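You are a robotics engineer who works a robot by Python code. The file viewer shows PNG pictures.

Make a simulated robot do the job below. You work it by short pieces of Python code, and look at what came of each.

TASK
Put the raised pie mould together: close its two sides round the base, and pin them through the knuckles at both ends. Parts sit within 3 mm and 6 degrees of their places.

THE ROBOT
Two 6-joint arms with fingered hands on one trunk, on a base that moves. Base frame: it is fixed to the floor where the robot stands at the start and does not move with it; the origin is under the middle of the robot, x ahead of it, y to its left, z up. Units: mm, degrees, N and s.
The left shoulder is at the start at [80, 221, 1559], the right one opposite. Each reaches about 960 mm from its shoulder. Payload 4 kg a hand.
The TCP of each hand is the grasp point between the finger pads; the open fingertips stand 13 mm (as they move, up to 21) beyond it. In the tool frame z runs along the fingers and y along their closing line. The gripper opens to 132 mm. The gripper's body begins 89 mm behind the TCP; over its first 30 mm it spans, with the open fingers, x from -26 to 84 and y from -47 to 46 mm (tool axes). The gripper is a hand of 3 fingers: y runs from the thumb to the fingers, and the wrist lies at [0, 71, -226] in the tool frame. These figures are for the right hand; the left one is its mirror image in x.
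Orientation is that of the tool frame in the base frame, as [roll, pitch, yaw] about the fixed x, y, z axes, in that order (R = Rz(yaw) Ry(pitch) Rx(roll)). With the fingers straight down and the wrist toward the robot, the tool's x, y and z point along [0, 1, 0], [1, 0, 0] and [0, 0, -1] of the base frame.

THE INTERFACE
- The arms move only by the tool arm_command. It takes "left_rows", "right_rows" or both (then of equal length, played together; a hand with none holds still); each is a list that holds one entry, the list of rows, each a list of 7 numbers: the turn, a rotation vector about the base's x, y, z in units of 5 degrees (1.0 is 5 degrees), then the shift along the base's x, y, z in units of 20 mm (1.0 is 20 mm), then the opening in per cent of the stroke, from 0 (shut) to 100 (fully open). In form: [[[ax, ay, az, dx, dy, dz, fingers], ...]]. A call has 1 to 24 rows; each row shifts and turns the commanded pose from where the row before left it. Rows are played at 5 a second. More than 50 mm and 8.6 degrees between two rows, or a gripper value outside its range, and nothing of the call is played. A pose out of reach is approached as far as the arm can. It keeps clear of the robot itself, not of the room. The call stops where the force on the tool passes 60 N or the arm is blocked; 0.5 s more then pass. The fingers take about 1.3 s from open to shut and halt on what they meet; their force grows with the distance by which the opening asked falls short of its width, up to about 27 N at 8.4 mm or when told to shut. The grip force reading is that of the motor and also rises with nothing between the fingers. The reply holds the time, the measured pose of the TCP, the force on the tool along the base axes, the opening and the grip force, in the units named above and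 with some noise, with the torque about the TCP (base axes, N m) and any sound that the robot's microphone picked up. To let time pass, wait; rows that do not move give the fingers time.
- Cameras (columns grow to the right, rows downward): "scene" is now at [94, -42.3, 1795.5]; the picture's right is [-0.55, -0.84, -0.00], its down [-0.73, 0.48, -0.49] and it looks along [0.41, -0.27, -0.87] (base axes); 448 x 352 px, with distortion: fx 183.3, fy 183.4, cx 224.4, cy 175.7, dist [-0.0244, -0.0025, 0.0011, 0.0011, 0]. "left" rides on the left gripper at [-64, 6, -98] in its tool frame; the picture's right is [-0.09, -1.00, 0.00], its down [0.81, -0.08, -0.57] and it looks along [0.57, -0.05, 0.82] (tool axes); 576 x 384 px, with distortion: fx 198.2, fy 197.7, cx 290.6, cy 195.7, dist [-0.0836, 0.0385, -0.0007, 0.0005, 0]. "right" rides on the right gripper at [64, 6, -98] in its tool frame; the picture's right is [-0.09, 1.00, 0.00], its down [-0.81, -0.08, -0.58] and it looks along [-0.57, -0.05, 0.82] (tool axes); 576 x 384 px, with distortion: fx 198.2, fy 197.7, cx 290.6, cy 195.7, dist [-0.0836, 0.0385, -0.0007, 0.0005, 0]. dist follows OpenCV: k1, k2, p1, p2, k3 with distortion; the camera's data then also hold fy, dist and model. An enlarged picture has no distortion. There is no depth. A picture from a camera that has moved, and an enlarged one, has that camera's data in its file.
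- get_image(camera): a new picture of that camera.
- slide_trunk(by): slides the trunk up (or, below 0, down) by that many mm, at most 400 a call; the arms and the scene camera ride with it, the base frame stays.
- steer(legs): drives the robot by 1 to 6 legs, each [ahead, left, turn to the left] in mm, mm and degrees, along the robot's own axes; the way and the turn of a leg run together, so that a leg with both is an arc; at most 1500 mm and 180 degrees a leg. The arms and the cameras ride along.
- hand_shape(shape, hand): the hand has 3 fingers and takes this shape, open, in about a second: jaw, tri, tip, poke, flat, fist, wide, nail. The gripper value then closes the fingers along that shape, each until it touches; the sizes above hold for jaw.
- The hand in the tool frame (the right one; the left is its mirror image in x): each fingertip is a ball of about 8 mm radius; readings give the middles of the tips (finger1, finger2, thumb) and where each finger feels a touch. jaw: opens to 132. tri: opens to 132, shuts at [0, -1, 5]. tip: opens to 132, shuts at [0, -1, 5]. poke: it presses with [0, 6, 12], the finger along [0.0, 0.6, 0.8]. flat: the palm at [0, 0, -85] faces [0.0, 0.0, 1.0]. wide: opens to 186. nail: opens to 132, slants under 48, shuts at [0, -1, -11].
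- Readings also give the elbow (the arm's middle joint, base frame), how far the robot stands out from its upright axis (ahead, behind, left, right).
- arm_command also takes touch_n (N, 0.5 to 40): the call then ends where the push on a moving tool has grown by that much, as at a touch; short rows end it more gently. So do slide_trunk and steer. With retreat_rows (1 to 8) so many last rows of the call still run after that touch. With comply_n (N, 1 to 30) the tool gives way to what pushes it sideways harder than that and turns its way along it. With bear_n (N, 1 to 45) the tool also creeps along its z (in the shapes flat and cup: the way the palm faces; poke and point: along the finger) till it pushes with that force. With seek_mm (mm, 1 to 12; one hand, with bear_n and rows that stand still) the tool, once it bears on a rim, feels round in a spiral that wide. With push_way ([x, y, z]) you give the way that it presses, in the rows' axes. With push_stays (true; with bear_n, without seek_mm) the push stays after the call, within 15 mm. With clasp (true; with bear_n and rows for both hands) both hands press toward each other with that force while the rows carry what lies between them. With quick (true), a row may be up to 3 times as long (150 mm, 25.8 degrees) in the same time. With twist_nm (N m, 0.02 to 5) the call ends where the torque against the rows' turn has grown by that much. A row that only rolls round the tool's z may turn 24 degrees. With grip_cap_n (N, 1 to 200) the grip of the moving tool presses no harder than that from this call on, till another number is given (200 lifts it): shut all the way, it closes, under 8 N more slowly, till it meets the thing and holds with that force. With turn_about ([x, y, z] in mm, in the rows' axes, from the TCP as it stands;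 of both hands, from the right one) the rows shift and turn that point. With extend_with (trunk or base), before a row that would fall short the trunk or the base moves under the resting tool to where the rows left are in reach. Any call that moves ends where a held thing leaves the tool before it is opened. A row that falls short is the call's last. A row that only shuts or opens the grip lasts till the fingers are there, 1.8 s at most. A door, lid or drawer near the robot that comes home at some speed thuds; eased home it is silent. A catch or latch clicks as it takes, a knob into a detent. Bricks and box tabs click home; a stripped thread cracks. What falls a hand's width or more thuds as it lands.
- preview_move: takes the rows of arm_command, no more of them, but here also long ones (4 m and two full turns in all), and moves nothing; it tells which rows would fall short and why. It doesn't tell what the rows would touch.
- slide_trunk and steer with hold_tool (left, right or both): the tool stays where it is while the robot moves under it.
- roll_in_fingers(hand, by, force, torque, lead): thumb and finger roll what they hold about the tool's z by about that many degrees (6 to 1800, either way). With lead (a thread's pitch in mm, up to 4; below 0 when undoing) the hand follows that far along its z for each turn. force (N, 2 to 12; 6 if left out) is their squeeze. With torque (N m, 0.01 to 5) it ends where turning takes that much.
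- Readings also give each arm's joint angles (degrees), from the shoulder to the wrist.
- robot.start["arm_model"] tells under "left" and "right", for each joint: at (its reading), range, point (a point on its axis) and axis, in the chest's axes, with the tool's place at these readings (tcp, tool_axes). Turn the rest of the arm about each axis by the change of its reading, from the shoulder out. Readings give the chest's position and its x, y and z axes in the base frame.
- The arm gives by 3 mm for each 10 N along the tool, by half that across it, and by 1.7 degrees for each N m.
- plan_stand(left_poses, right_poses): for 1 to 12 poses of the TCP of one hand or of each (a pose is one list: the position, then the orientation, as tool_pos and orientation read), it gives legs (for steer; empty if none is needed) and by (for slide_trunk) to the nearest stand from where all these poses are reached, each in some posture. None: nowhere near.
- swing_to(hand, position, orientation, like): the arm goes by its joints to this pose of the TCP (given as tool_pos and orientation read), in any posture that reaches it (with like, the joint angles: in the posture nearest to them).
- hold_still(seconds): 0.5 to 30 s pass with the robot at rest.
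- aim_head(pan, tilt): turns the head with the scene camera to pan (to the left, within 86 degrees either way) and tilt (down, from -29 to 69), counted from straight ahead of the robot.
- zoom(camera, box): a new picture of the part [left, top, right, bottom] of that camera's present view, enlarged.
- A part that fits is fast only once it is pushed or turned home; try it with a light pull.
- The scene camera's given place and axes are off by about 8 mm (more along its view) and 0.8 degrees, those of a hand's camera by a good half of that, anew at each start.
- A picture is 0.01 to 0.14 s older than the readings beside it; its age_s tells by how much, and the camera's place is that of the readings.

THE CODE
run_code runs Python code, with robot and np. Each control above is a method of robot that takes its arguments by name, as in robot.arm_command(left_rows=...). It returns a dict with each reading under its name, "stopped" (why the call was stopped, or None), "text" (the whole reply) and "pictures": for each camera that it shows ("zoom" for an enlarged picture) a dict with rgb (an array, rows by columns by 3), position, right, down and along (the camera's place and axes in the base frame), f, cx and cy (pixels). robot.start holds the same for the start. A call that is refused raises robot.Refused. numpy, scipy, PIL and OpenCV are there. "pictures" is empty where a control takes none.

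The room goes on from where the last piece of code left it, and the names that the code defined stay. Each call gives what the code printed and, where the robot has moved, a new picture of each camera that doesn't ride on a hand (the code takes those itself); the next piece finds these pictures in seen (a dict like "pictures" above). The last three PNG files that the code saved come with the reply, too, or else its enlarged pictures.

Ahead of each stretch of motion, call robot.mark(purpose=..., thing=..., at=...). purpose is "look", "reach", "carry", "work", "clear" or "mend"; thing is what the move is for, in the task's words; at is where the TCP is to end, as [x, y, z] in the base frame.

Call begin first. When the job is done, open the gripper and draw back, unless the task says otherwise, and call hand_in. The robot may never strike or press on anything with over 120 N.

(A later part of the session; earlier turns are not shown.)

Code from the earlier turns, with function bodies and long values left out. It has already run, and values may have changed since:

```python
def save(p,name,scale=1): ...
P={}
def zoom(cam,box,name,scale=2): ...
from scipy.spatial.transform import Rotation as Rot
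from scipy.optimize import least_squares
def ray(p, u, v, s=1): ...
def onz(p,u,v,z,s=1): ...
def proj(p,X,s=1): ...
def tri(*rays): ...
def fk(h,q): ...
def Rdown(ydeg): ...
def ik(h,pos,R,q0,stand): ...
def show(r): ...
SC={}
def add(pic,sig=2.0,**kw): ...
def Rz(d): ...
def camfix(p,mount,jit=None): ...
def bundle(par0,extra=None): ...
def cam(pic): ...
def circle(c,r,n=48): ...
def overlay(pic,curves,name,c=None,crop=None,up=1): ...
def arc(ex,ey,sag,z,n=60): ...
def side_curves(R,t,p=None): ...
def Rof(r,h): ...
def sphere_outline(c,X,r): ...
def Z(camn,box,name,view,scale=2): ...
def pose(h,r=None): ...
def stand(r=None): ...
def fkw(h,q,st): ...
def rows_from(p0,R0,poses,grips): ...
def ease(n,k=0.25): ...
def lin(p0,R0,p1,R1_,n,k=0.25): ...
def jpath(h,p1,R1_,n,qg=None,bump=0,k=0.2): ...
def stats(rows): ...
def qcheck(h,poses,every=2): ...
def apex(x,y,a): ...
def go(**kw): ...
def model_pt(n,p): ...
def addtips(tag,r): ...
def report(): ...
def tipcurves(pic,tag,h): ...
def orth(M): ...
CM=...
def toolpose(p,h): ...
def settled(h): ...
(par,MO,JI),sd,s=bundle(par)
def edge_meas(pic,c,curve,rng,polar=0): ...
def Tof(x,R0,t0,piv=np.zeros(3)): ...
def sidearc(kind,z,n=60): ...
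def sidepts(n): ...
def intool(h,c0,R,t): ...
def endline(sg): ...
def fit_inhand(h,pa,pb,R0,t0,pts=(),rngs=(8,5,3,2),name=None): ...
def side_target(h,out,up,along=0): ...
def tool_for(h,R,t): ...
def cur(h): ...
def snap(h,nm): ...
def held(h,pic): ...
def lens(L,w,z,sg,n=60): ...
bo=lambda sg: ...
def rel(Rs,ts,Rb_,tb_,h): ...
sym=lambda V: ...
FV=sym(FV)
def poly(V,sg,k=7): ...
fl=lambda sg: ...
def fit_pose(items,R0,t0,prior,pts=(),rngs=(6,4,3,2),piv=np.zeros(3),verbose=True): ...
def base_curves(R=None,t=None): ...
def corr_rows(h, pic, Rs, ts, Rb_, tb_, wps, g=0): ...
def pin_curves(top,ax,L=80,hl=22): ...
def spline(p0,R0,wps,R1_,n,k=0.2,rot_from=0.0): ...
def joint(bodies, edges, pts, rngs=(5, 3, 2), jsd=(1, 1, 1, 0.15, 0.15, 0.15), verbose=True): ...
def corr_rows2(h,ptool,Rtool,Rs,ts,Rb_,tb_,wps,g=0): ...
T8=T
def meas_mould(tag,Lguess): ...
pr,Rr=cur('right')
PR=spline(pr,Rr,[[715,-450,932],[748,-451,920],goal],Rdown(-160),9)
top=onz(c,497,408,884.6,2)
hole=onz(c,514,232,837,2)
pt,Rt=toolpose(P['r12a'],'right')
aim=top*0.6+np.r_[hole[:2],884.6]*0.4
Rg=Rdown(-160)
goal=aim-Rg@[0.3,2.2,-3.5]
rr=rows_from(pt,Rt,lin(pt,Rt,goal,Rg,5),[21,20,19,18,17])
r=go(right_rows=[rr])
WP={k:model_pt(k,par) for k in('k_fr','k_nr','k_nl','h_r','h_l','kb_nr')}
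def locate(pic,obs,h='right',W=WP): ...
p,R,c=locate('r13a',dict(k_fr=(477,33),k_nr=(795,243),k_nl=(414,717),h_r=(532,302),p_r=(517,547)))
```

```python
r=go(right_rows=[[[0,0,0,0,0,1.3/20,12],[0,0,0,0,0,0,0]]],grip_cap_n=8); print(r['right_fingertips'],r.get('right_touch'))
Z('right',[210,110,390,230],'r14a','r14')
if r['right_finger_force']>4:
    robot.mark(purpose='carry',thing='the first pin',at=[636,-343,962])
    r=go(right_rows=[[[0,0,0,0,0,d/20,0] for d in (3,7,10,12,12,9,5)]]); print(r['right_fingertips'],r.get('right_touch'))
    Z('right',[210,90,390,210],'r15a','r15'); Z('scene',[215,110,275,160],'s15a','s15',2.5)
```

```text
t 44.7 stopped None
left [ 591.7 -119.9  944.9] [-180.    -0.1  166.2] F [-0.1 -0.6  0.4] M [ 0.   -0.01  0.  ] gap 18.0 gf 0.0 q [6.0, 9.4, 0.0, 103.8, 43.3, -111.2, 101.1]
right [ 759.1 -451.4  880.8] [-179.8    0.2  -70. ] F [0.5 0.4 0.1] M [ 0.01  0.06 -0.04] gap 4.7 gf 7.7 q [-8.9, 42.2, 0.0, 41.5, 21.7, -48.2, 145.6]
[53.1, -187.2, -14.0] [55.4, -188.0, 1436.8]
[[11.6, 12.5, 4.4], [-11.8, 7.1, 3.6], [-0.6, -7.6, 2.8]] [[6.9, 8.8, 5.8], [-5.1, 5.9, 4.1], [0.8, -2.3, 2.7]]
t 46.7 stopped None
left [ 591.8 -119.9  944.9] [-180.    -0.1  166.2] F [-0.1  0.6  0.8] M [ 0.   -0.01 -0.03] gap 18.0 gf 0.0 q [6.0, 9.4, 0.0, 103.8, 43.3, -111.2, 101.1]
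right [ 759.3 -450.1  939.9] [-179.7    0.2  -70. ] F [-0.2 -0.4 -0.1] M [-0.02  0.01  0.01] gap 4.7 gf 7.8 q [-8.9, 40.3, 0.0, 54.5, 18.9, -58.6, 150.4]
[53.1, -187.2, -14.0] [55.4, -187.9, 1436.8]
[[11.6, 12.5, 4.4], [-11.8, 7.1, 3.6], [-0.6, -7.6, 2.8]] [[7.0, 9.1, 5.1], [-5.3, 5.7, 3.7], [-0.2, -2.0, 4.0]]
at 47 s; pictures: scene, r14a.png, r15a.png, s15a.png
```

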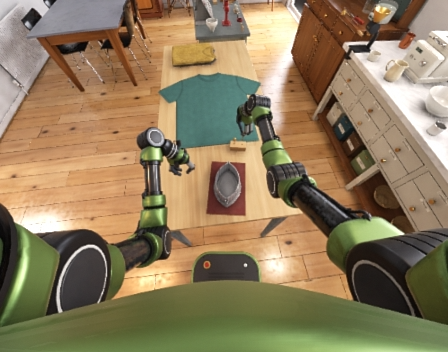

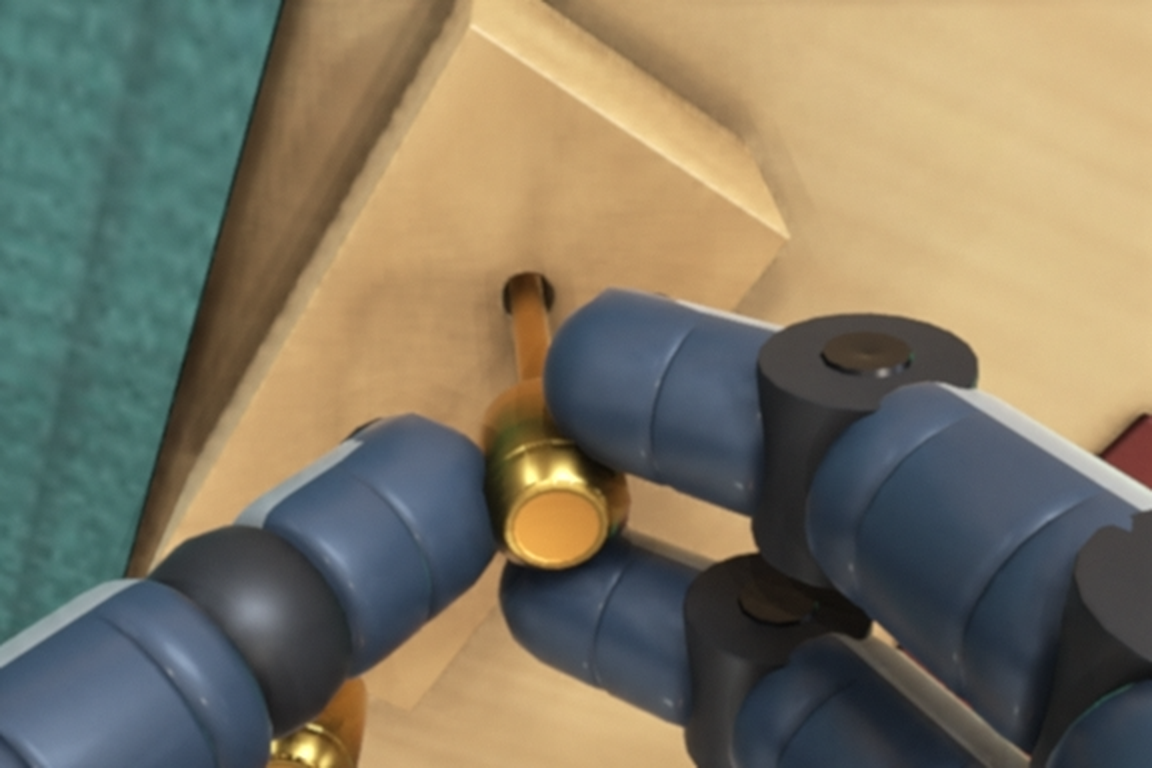

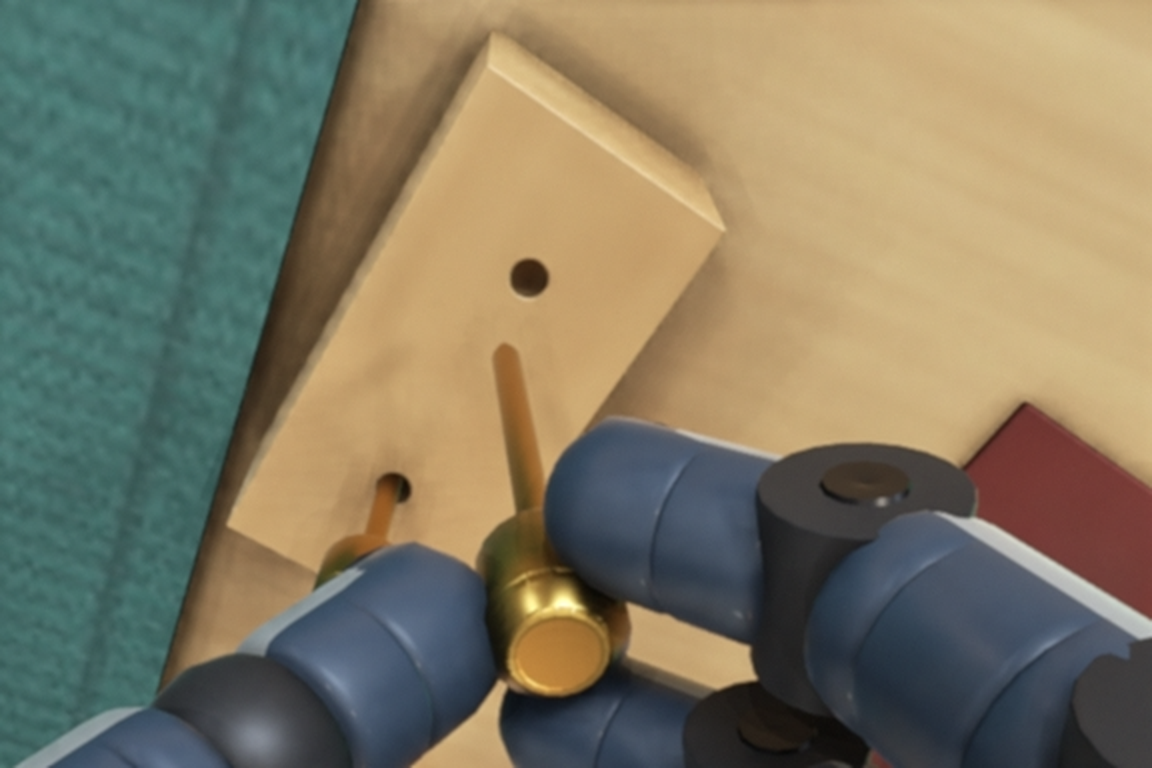

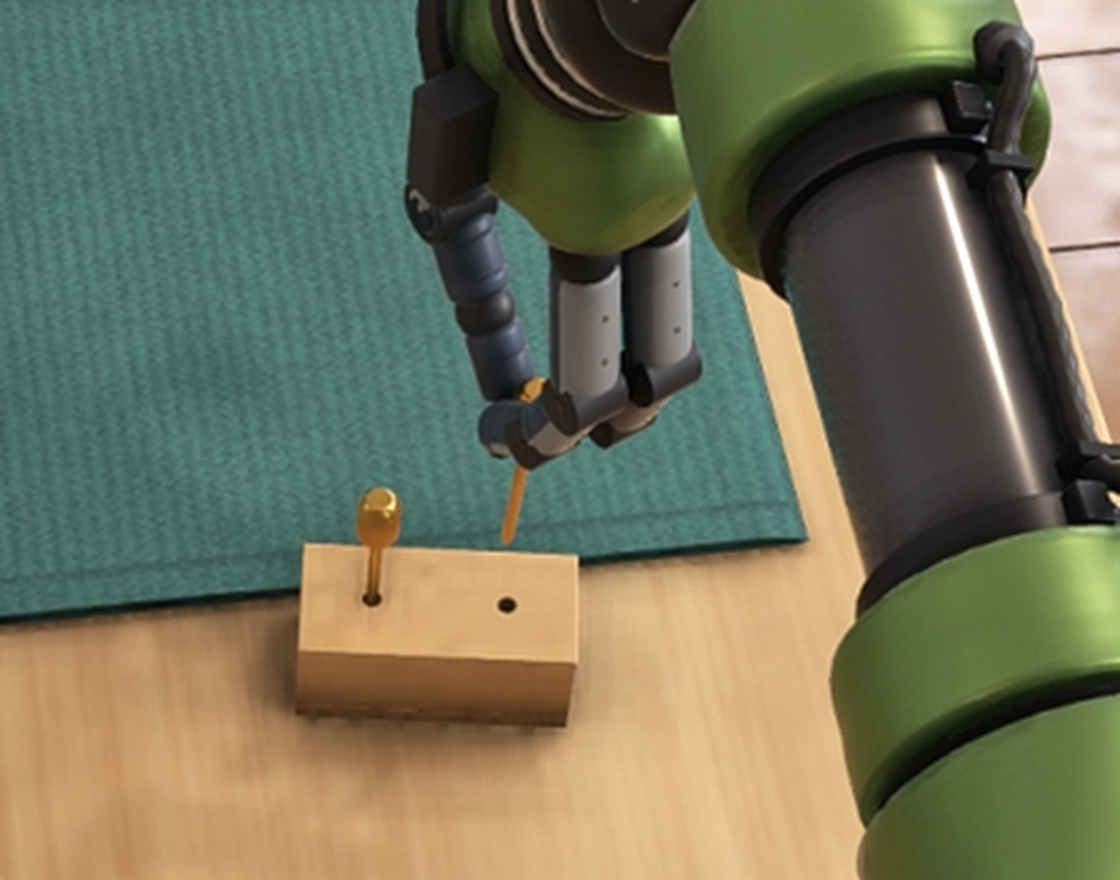

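```python
WP['k_fl']=WP['k_nl']+WP['k_fr']-WP['k_nr']; WP['kb_nl']=model_pt('kb_nl',par)
p,R,c=locate('r15a',dict(k_fr=(490,65),k_nr=(724,230),k_fl=(227,525),h_r=(529,278),h_l=(393,489)))
def locate_scene(pic,obs,W=WP):
    def f(j):
        c=camfix(P[pic],MO['scene'],j)
        return np.r_[j/[1.5,1.5,1.5,.1,.1,.1],np.concatenate([(proj(c,W[k],SC[pic])[0]-uv)/1.5 for k,uv in obs.items()])]
    s=least_squares(f,np.zeros(6)); print('scene jit',s.x,'res',s.fun[6:].round(1)); return camfix(P[pic],MO['scene'],s.x)
cs=locate_scene('s15a',dict(k_fl=(304,544),k_fr=(579,554),k_nl=(299,651),k_nr=(578,663),h_r=(507,605),h_l=(372,600),p_l=(380,496)))
tip,e=tri(ray(c,505,348,2),ray(cs,507,542,2.5)); print('tip',tip,e,R.T@(tip-p))
top,e=tri(ray(c,559,652,2),ray(cs,535,386,2.5)); print('top',top,e,R.T@(top-p))
o_,d_=ray(c,559,652,2); o_=R.T@(o_-p); d_=R.T@d_
for z in(-3,-4,-5,-6): print(o_+d_*(z-o_[2])/d_[2])
print(np.linalg.norm(tip-top))
PROF=[(0,4.2),(2,5.8),(5,6.8),(8,7.0),(13,6.5),(18,5)]
overlay('r15a',pin_curves(top,tip-top,np.linalg.norm(tip-top)),'o1.png',c=c,crop=(380,280,760,740),up=2)
```

```text
jit [ 1.78 -0.64 -0.55 -0.03 -0.02 -0.01] res [-0.4 -0.4  0.4  0.7  0.4 -0.3 -0.5 -0.1  0.   0. ] tool [ 759.74 -450.67  937.77]
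scene jit [ 0.39 -0.23 -1.13  0.02 -0.   -0.03] res [ 1.7 -0.7 -0.8  0.7  0.3 -0.7 -1.3 -0.2  0.  -0.4 -0.4 -0.9  0.5  2.2]
tip [ 760.29 -452.34  865.85] [0.11444464193363976, 0.11444464193352591] [ 1.86  0.37 71.92]
top [ 755.61 -453.78  942.81] [0.5636124079888152, 0.5636124079889125] [ 1.49  4.92 -5.07]
[ 0.45  5.38 -3.  ]
[ 1.13  5.39 -4.  ]
[ 1.8  5.4 -5. ]
[ 2.48  5.41 -6.  ]
77.12330950878857
at 47 s; pictures: o1.png
```

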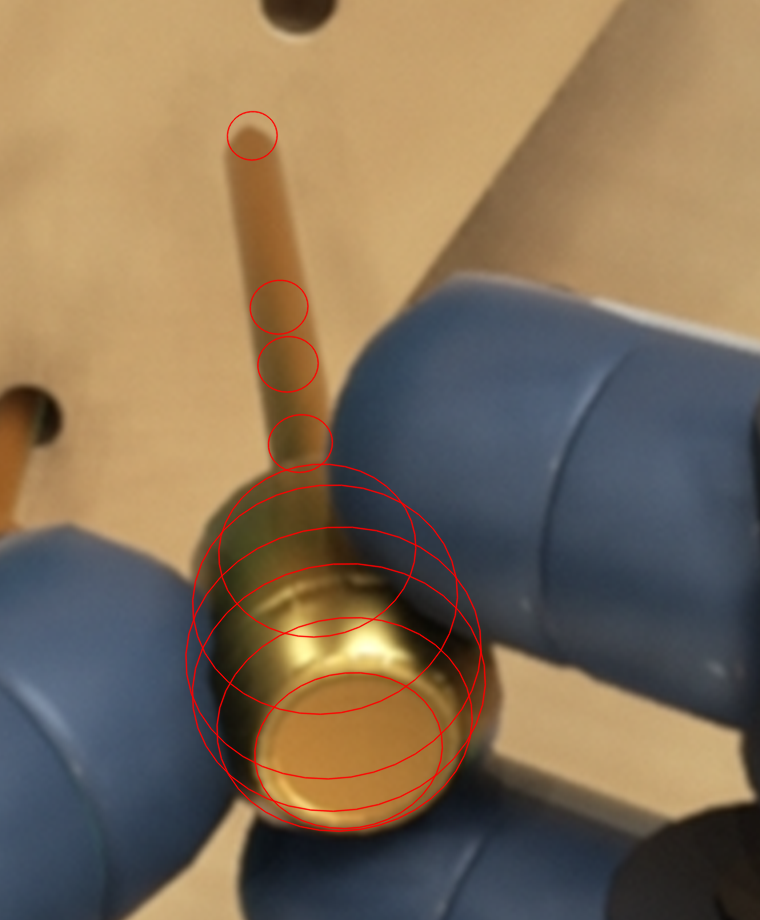

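```python
PIN=dict(tip=np.array([1.86,0.37,71.9]),top=np.array([1.7,5.4,-4.8]))
MR,Mt=T8['R']; KF=MR@[104.7,0,65.5]+Mt; KN=MR@[-104.7,0,65.5]+Mt; print(KF,KN)
def upright(R):
    ax=R@(PIN['tip']-PIN['top']); ax/=np.linalg.norm(ax); w=np.cross(ax,[0,0,-1]); return Rot.from_rotvec(w).as_matrix()@R
Rg=upright(Rdown(-150)); goal=KF+[0,0,8]-Rg@PIN['tip']; print(goal)
pr,Rr=cur('right')
PR=spline(pr,Rr,[pr+[-12,8,15],(pr+goal)/2+[0,0,18],goal+[8,-7,6],goal],Rg,13)
qcheck('right',PR,4); rr=rows_from(pr,Rr,PR,0); print(stats(rr))
robot.mark(purpose='carry',thing='the first pin',at=[float(x) for x in goal])
r=go(right_rows=[rr]); print(r['right_fingertips'])
snap('right','r16'); save(P['r16'],'r16.png',2)
Z('right',[230,90,360,200],'r16a','r16'); Z('scene',[205,135,255,185],'s16a','s16',2.5)
```

```text
[ 636.35 -342.77  874.68] [ 435.99 -281.89  874.89]
[ 639.88 -338.76  954.41]
0 [ 756. -448.  943.] tilt 0 yd -160 [ -9.  40.   0.  55.  19. -59. 150.] 0.0
4 [ 718. -414.  963.] tilt 1 yd -156 [-12.  34.   0.  70.  17. -68. 153.] 0.0
8 [ 673. -369.  964.] tilt 3 yd -153 [-16.  27.   0.  81.  16. -74. 156.] 0.0
12 [ 640. -339.  954.] tilt 4 yd -150 [-20.  23.   0.  86.  15. -76. 157.] 0.0
max turn 1.0 max shift 16.5
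t 49.9 stopped None
left [ 591.9 -119.7  944.8] [-180.    -0.1  166.2] F [-0.7  0.2  0.3] M [ 0.03 -0.03  0.02] gap 18.0 gf 0.0 q [6.0, 9.5, 0.0, 103.7, 43.3, -111.2, 101.1]
right [ 640.1 -338.8  955.3] [176.3   0.1 -60.1] F [ 0.4 -0.2 -0.9] M [0.   0.02 0.05] gap 4.0 gf 7.7 q [-19.9, 23.1, 0.0, 86.7, 14.4, -76.3, 157.0]
[53.1, -187.2, -14.0] [54.9, -187.4, 1436.8]
[[12.0, 12.6, 5.0], [-11.8, 7.1, 3.6], [-0.1, -8.0, 4.2]]
at 50 s; pictures: scene, r16.png, r16a.png, s16a.png
```

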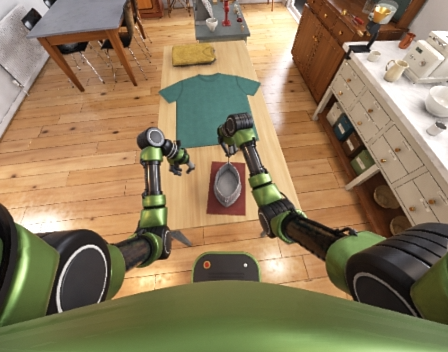

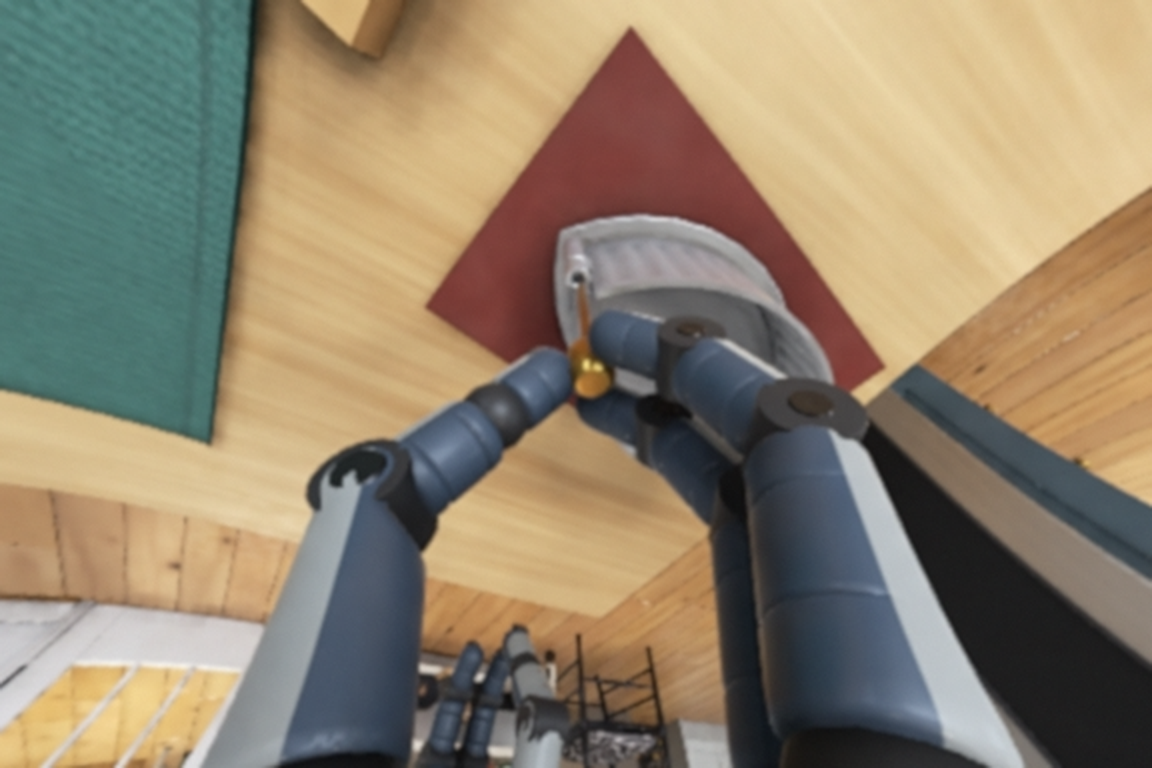

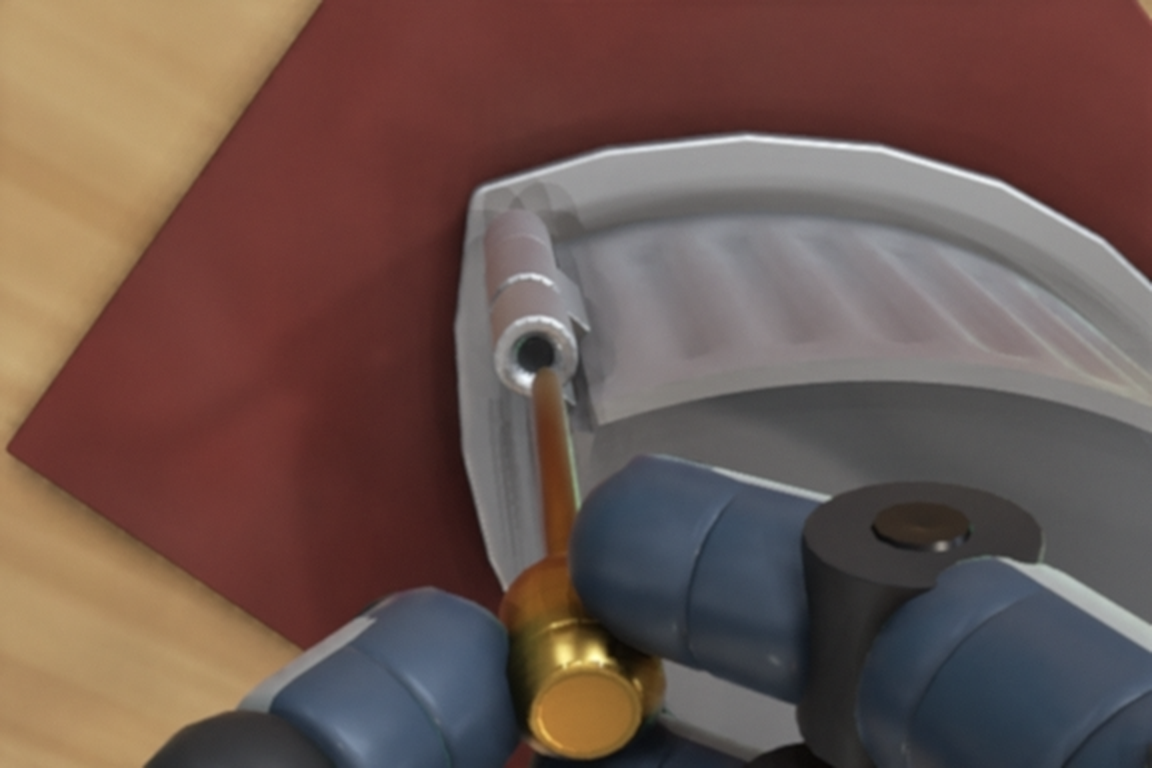

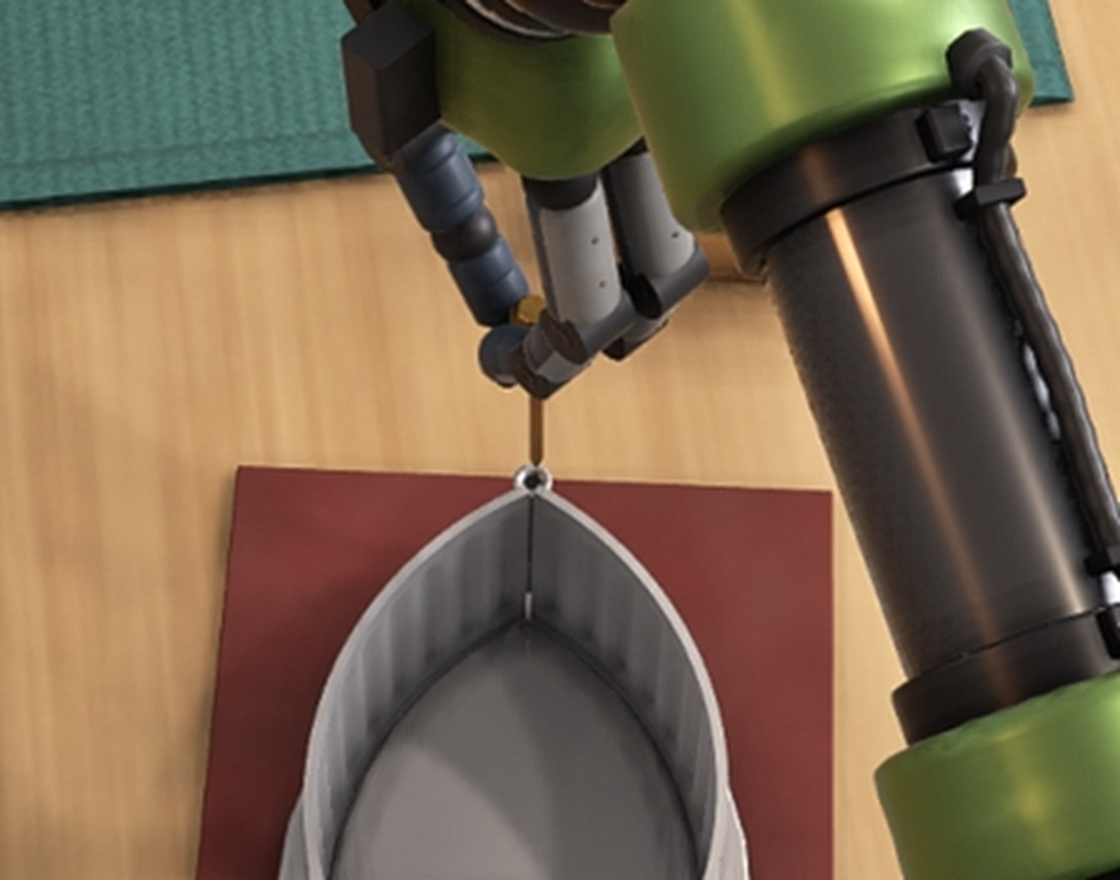

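```python
WP['KF']=KF; WP['KN']=KN
for k in('m_fl','m_fr','m_nl','m_nr'): WP[k]=model_pt(k,par)
WP['f_f']=T8['B'][0]@[113.1,0,0]+T8['B'][1]; WP['f_n']=T8['B'][0]@[-113.1,0,0]+T8['B'][1]
for i,v in enumerate(FV): WP['FR%d'%i]=T8['B'][0]@v+T8['B'][1]; WP['FL%d'%i]=T8['B'][0]@(v*[1,-1,1])+T8['B'][1]
Z('right',[262,118,322,168],'r16b','r16'); Z('scene',[220,148,238,168],'s16b','s16',2.5)
p,R,c=locate('r16a',dict(KF=(536,355),m_fl=(7,449),f_f=(473,191),FR1=(606,148),FR2=(748,133),FR3=(884,147),FR4=(1002,182),FL1=(454,325)))
cs=locate_scene('s16a',dict(KF=(533,481),m_fl=(238,466),m_fr=(832,491)))
tip,e=tri(ray(c,546,370,2),ray(cs,538,465,2.5)); print('tip',tip-KF,e,R.T@(tip-p))
top,e=tri(ray(c,585,712,2),ray(cs,531,304,2.5)); print('top',top-KF,e,R.T@(top-p),np.linalg.norm(tip-top))
```

```text
jit [ 0.46 -1.1  -1.56  0.03 -0.11 -0.  ] res [ 0.6 -0.1 -1.4  0.1  1.4  0.2  0.4  0.4 -0.8  0.3 -1.5 -0.8 -0.2 -0.2  1.3 -0.2] tool [ 640.64 -338.31  954.23]
scene jit [-0.06 -0.07  0.3   0.    0.02 -0.01] res [-0.  -0.8 -0.3  0.4  0.3  0.5]
tip [-0.22 -1.13  8.06] [0.20423373178185084, 0.20423373178184423] [ 2.78  2.07 71.76]
top [ 1.92  0.85 85.63] [0.5800580946107757, 0.5800580946106161] [ 1.93  4.24 -5.83] 77.62119658090555
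at 50 s; pictures: r16b.png, s16b.png
```

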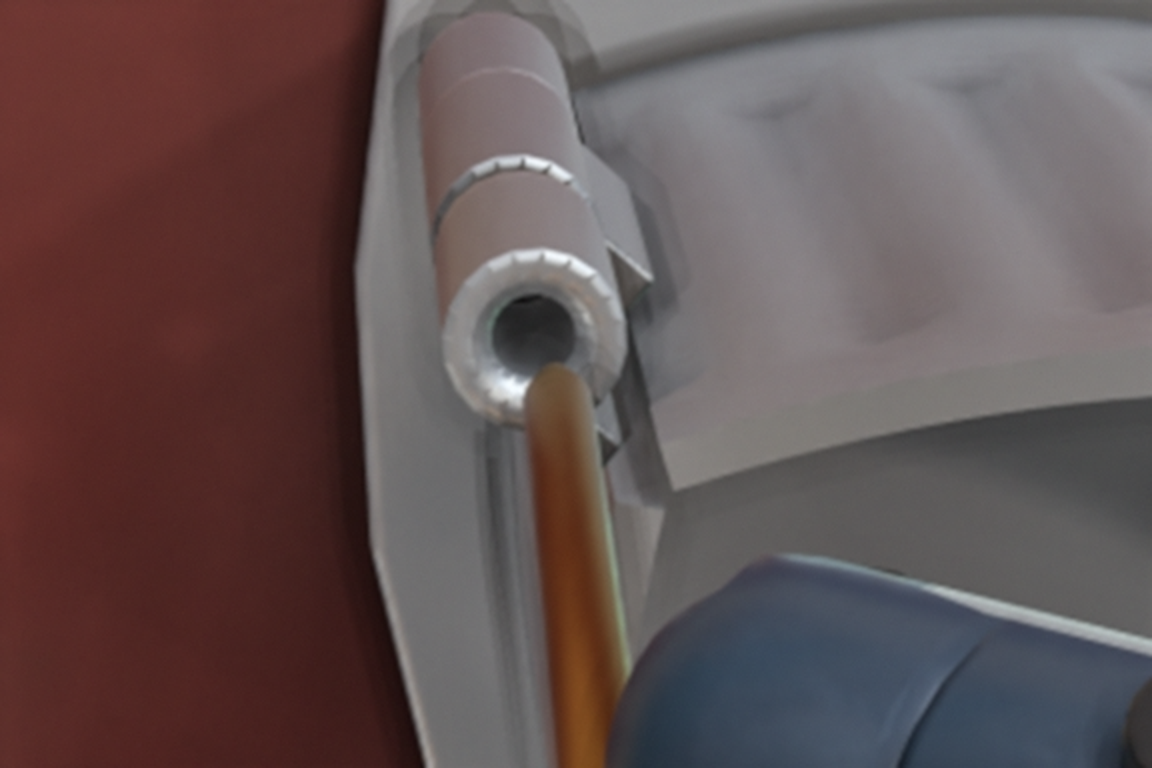

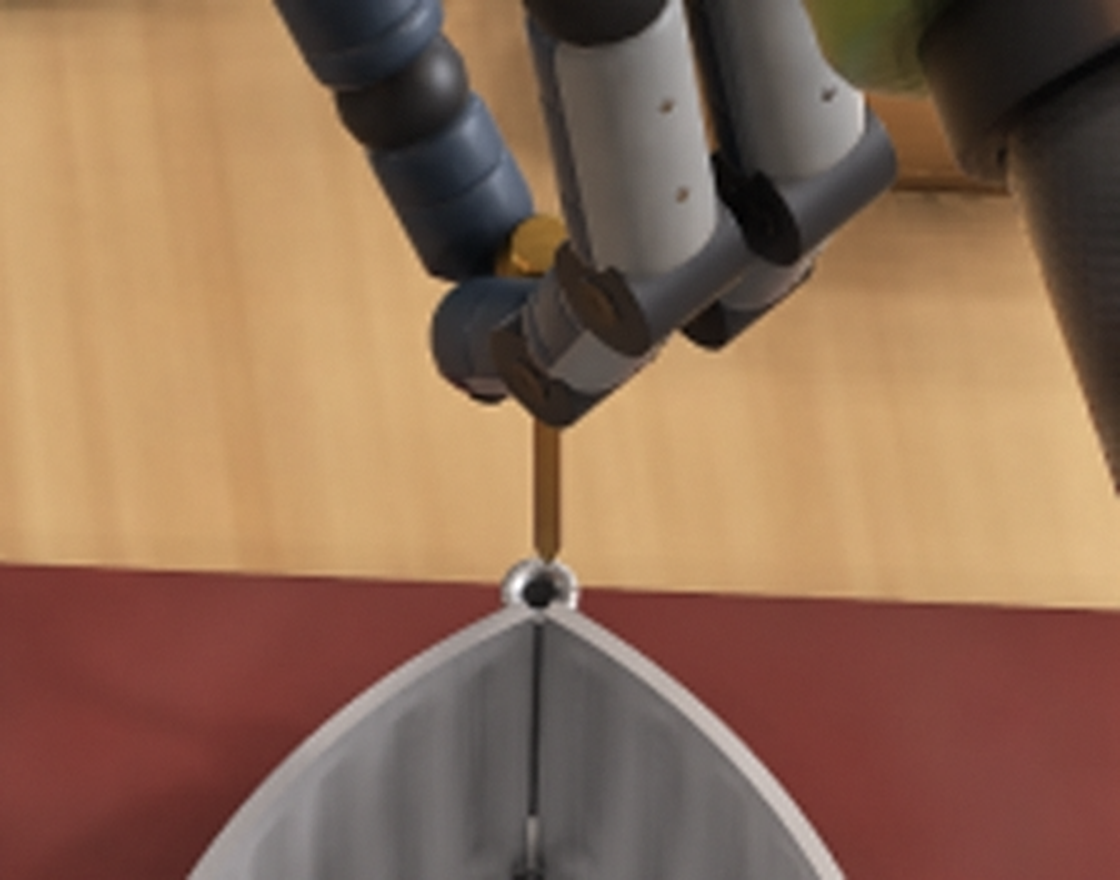

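```python
def insert_rows(p,R,tip,top,K,depths):
    PIN['tip']=R.T@(tip-p); PIN['top']=R.T@(top-p); Rg=upright(R)
    poses=[(K+[0,0,-d]-Rg@PIN['tip'],Rg) for d in depths]
    return rows_from(p,R,poses,0),poses
rr,ps=insert_rows(p,R,tip,top,KF,[-6,-4,-1.5,1,4,8,12,16,20,24,28,32,36,40,43,46])
print((np.array(rr)*[5,5,5,20,20,20,1])[:2])
robot.mark(purpose='work',thing='the first pin through the far knuckles',at=[float(x) for x in ps[-1][0]])
r=go(right_rows=[rr],touch_n=3); print(r['right_fingertips'])
Z('right',[230,110,360,220],'r17a','r17'); Z('scene',[205,135,255,185],'s17a','s17',2.5)
```

```text
[[ 1.46 -1.58  0.   -1.76 -0.7  -1.85  0.  ]
 [ 0.    0.    0.    0.    0.   -2.    0.  ]]
t 53.7 stopped None
left [ 591.7 -119.7  944.9] [-180.    -0.1  166.2] F [ 0.2  0.7 -0.9] M [-0.03 -0.02  0.02] gap 18.0 gf 0.1 q [6.0, 9.5, 0.0, 103.7, 43.3, -111.2, 101.1]
right [ 637.9 -338.8  900. ] [178.1   0.7 -60.1] F [-0.4  0.4  0. ] M [ 0.05  0.   -0.01] gap 3.8 gf 7.9 q [-19.3, 20.4, 0.0, 81.3, 16.7, -67.2, 154.0]
[53.1, -187.2, -14.0] [54.8, -187.5, 1436.8]
[[12.0, 12.6, 5.0], [-11.7, 7.1, 4.7], [0.7, -9.0, 2.7]]
at 54 s; pictures: scene, r17a.png, s17a.png
```

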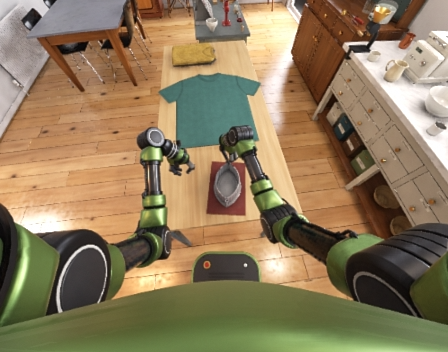

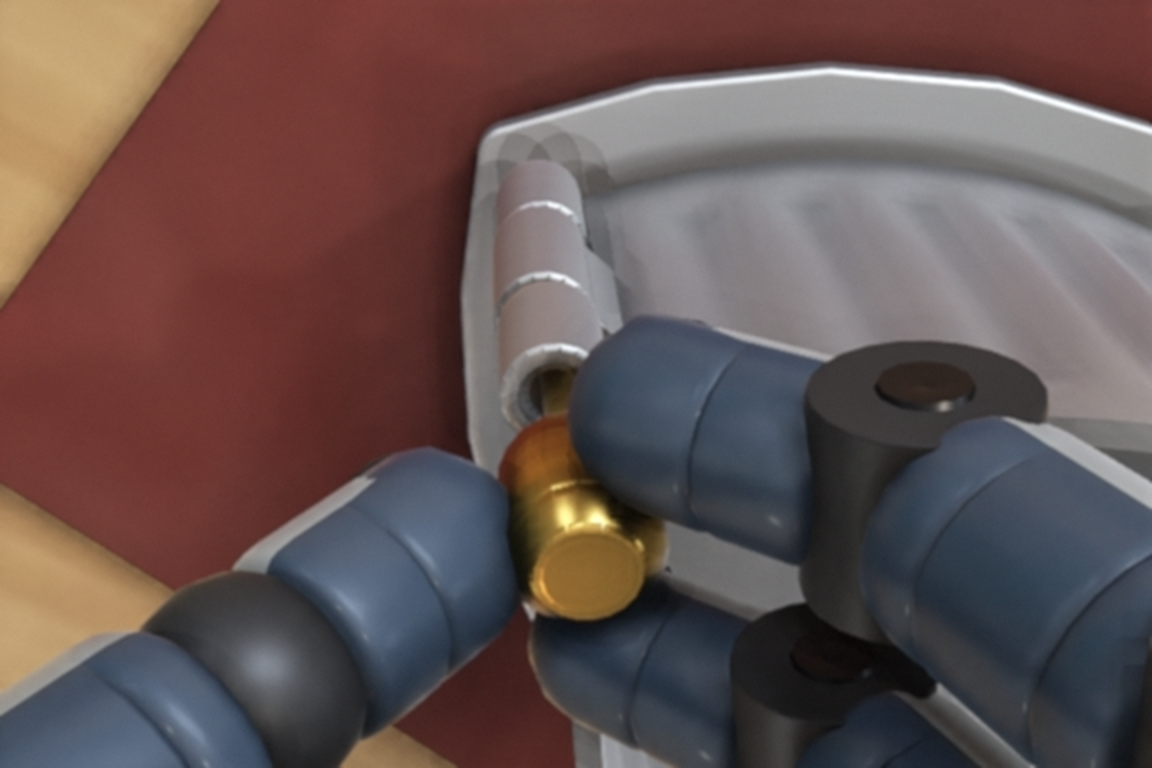

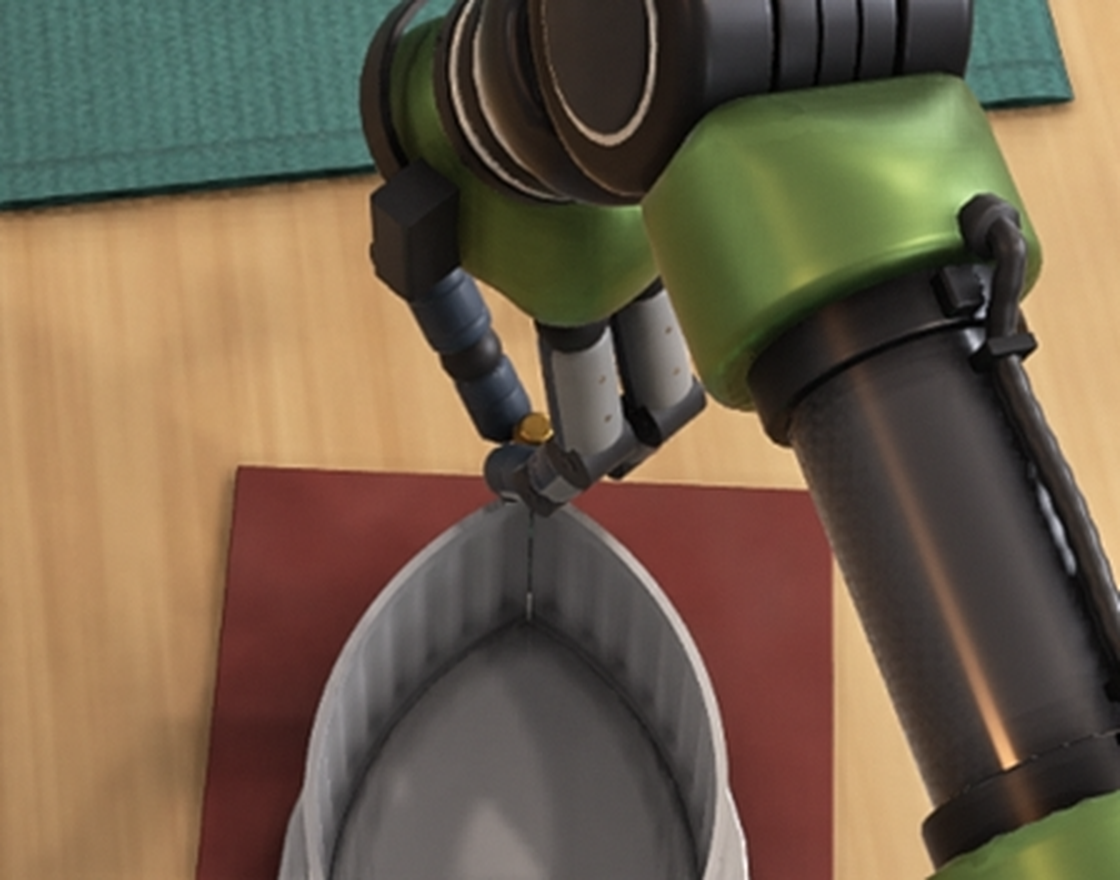

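```python
r=go(right_rows=[[[0,0,0,0,0,-1.5/20,0],[0,0,0,0,0,0,18]]]); print(r['text'][-300:])
Z('right',[230,110,360,220],'r18a','r18'); Z('scene',[205,135,255,185],'s18a','s18',2.5)
p,R,c=locate('r18a',dict(f_f=(482,132),FR1=(650,86),FR2=(831,66),FR3=(1000,80),FL1=(461,295)))
overlay('r18a',pin_curves(KF+[0,0,18],[0,0,-1],77),'o1.png',c=c)
```

```text
t 54.9 stopped None
left [ 591.7 -119.7  944.9] [-180.    -0.1  166.2] F [-1.  -0.4  0.5] M [-0.03  0.05 -0.04] gap 18.0 gf 0.0 q [6.0, 9.5, 0.0, 103.7, 43.3, -111.2, 101.1]
right [ 638.  -339.8  899.3] [178.1   0.7 -60.1] F [-0.3 -0.2  0.1] M [-0.01 -0.01 -0.01] gap 25.0 gf 0.0 q [-19.3, 20.4, 0.0, 81.1, 16.7, -66.9, 153.9]
[53.1, -187.2, -14.0] [54.7, -187.5, 1436.8]
 [10.0, -110.0]
trunk travel left (down, up): [-686.0, 154.0]
robot x, y, heading: [53.1, -187.2, -14.0]
stands out: [675.0, 290.0, 326.0, 311.0]
chest position: [54.7, -187.5, 1436.8]
chest axes: [[0.9708, -0.24, -0.0026], [0.24, 0.9708, -0.0005], [0.0026, -0.0001, 1.0]]
head pan, tilt: [0.0, 62.0]
jit [ 0.65  0.6  -1.89  0.01 -0.03  0.02] res [ 0.9  1.   0.3 -0.7 -0.9 -0.1 -0.1 -0.1 -0.3 -0.2] tool [ 637.65 -338.94  898.03]
at 55 s; pictures: scene, r18a.png, s18a.png, o1.png
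```

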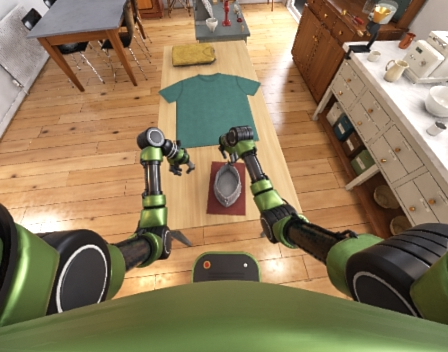

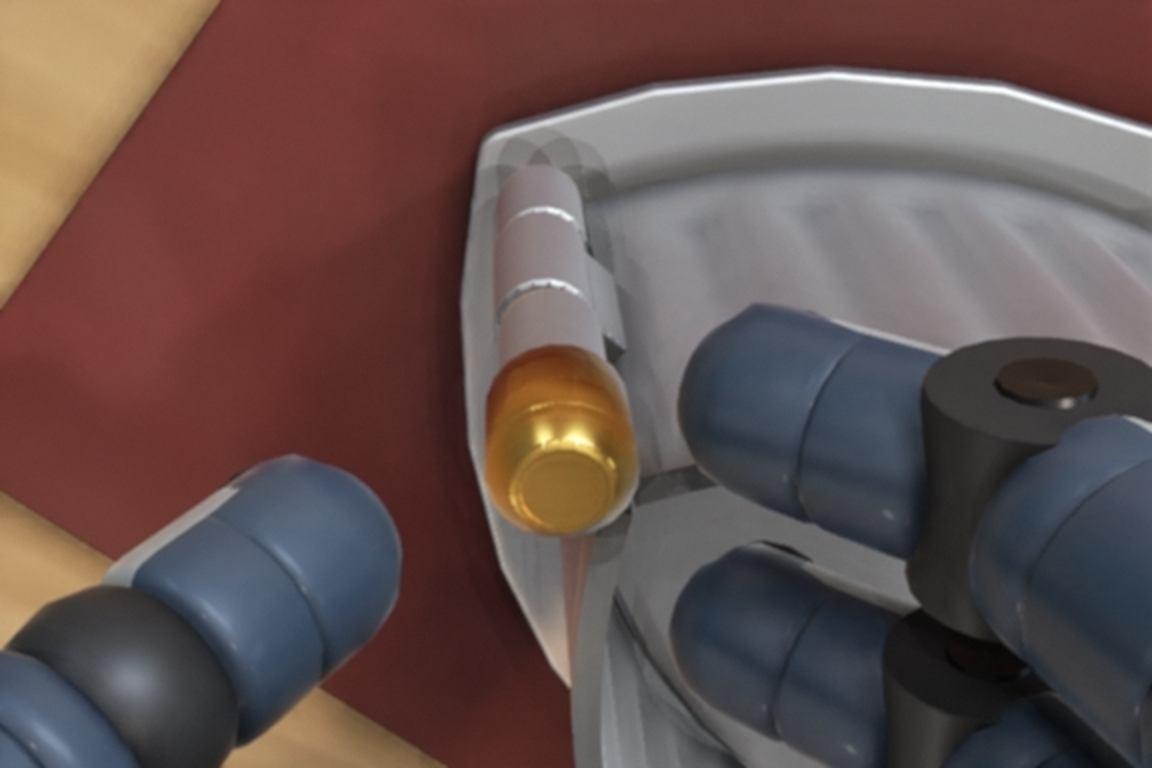

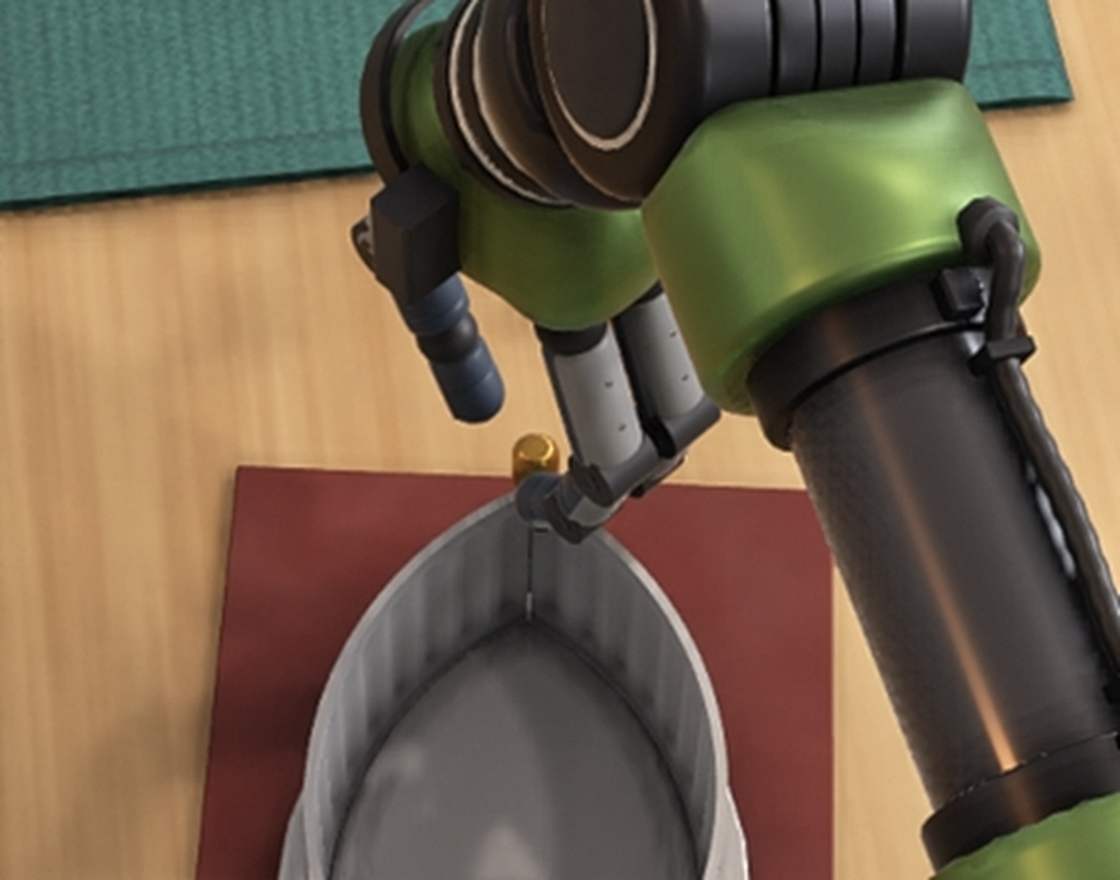

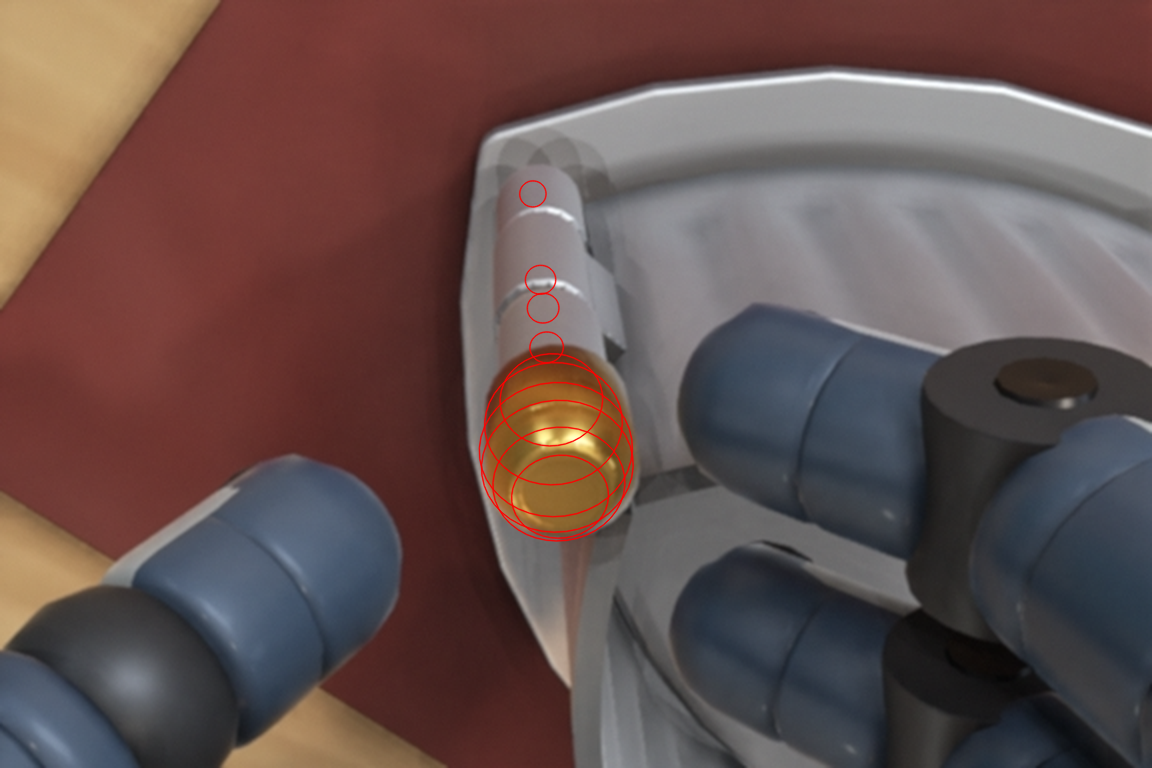

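```python
pr,Rr=cur('right'); Rg=Rdown(-160); goal=WP['p_l']-Rg@[0.5,4.0,0]; goal[2]=900
PR=spline(pr,Rr,[pr+[1,0,14],pr+[14,-8,27],(pr+goal)/2+[0,0,32],goal+[-12,7,19],goal],Rg,14)
qcheck('right',PR,4); rr=rows_from(pr,Rr,PR,20); print(stats(rr))
robot.mark(purpose='reach',thing='the second pin',at=[float(goal[0]),float(goal[1]),881.])
r=go(right_rows=[rr])
Z('right',[210,90,390,210],'r19a','r19')
```

```text
0 [ 638. -340.  905.] tilt 2 yd -150 [-19.  20.   0.  81.  17. -67. 154.] 0.0
4 [ 674. -360.  930.] tilt 1 yd -153 [-17.  26.   0.  77.  16. -68. 155.] 0.0
8 [ 732. -388.  929.] tilt 1 yd -157 [-14.  36.   0.  61.  17. -61. 154.] 0.0
12 [ 773. -410.  905.] tilt 0 yd -160 [-13.  45.   0.  39.  19. -48. 150.] 0.0
13 [ 775. -411.  900.] tilt 0 yd -160 [-13.  46.   0.  36.  19. -46. 150.] 0.0
max turn 0.9 max shift 16.7
t 58.3 stopped None
left [ 591.6 -119.7  944.9] [-180.    -0.1  166.2] F [-0.6  0.1  0.4] M [ 0.02 -0.04  0.03] gap 18.0 gf 0.1 q [6.0, 9.5, 0.0, 104.2, 43.4, -111.6, 101.4]
right [ 777.2 -411.2  900.3] [-179.9   -0.1  -70. ] F [ 0.1 -0.3  0.1] M [-0.01  0.01 -0.02] gap 27.8 gf 0.1 q [-12.7, 45.7, 0.0, 38.6, 18.3, -47.6, 150.8]
[53.1, -187.2, -14.0] [54.9, -188.2, 1432.8]
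at 58 s; pictures: scene, r19a.png
```

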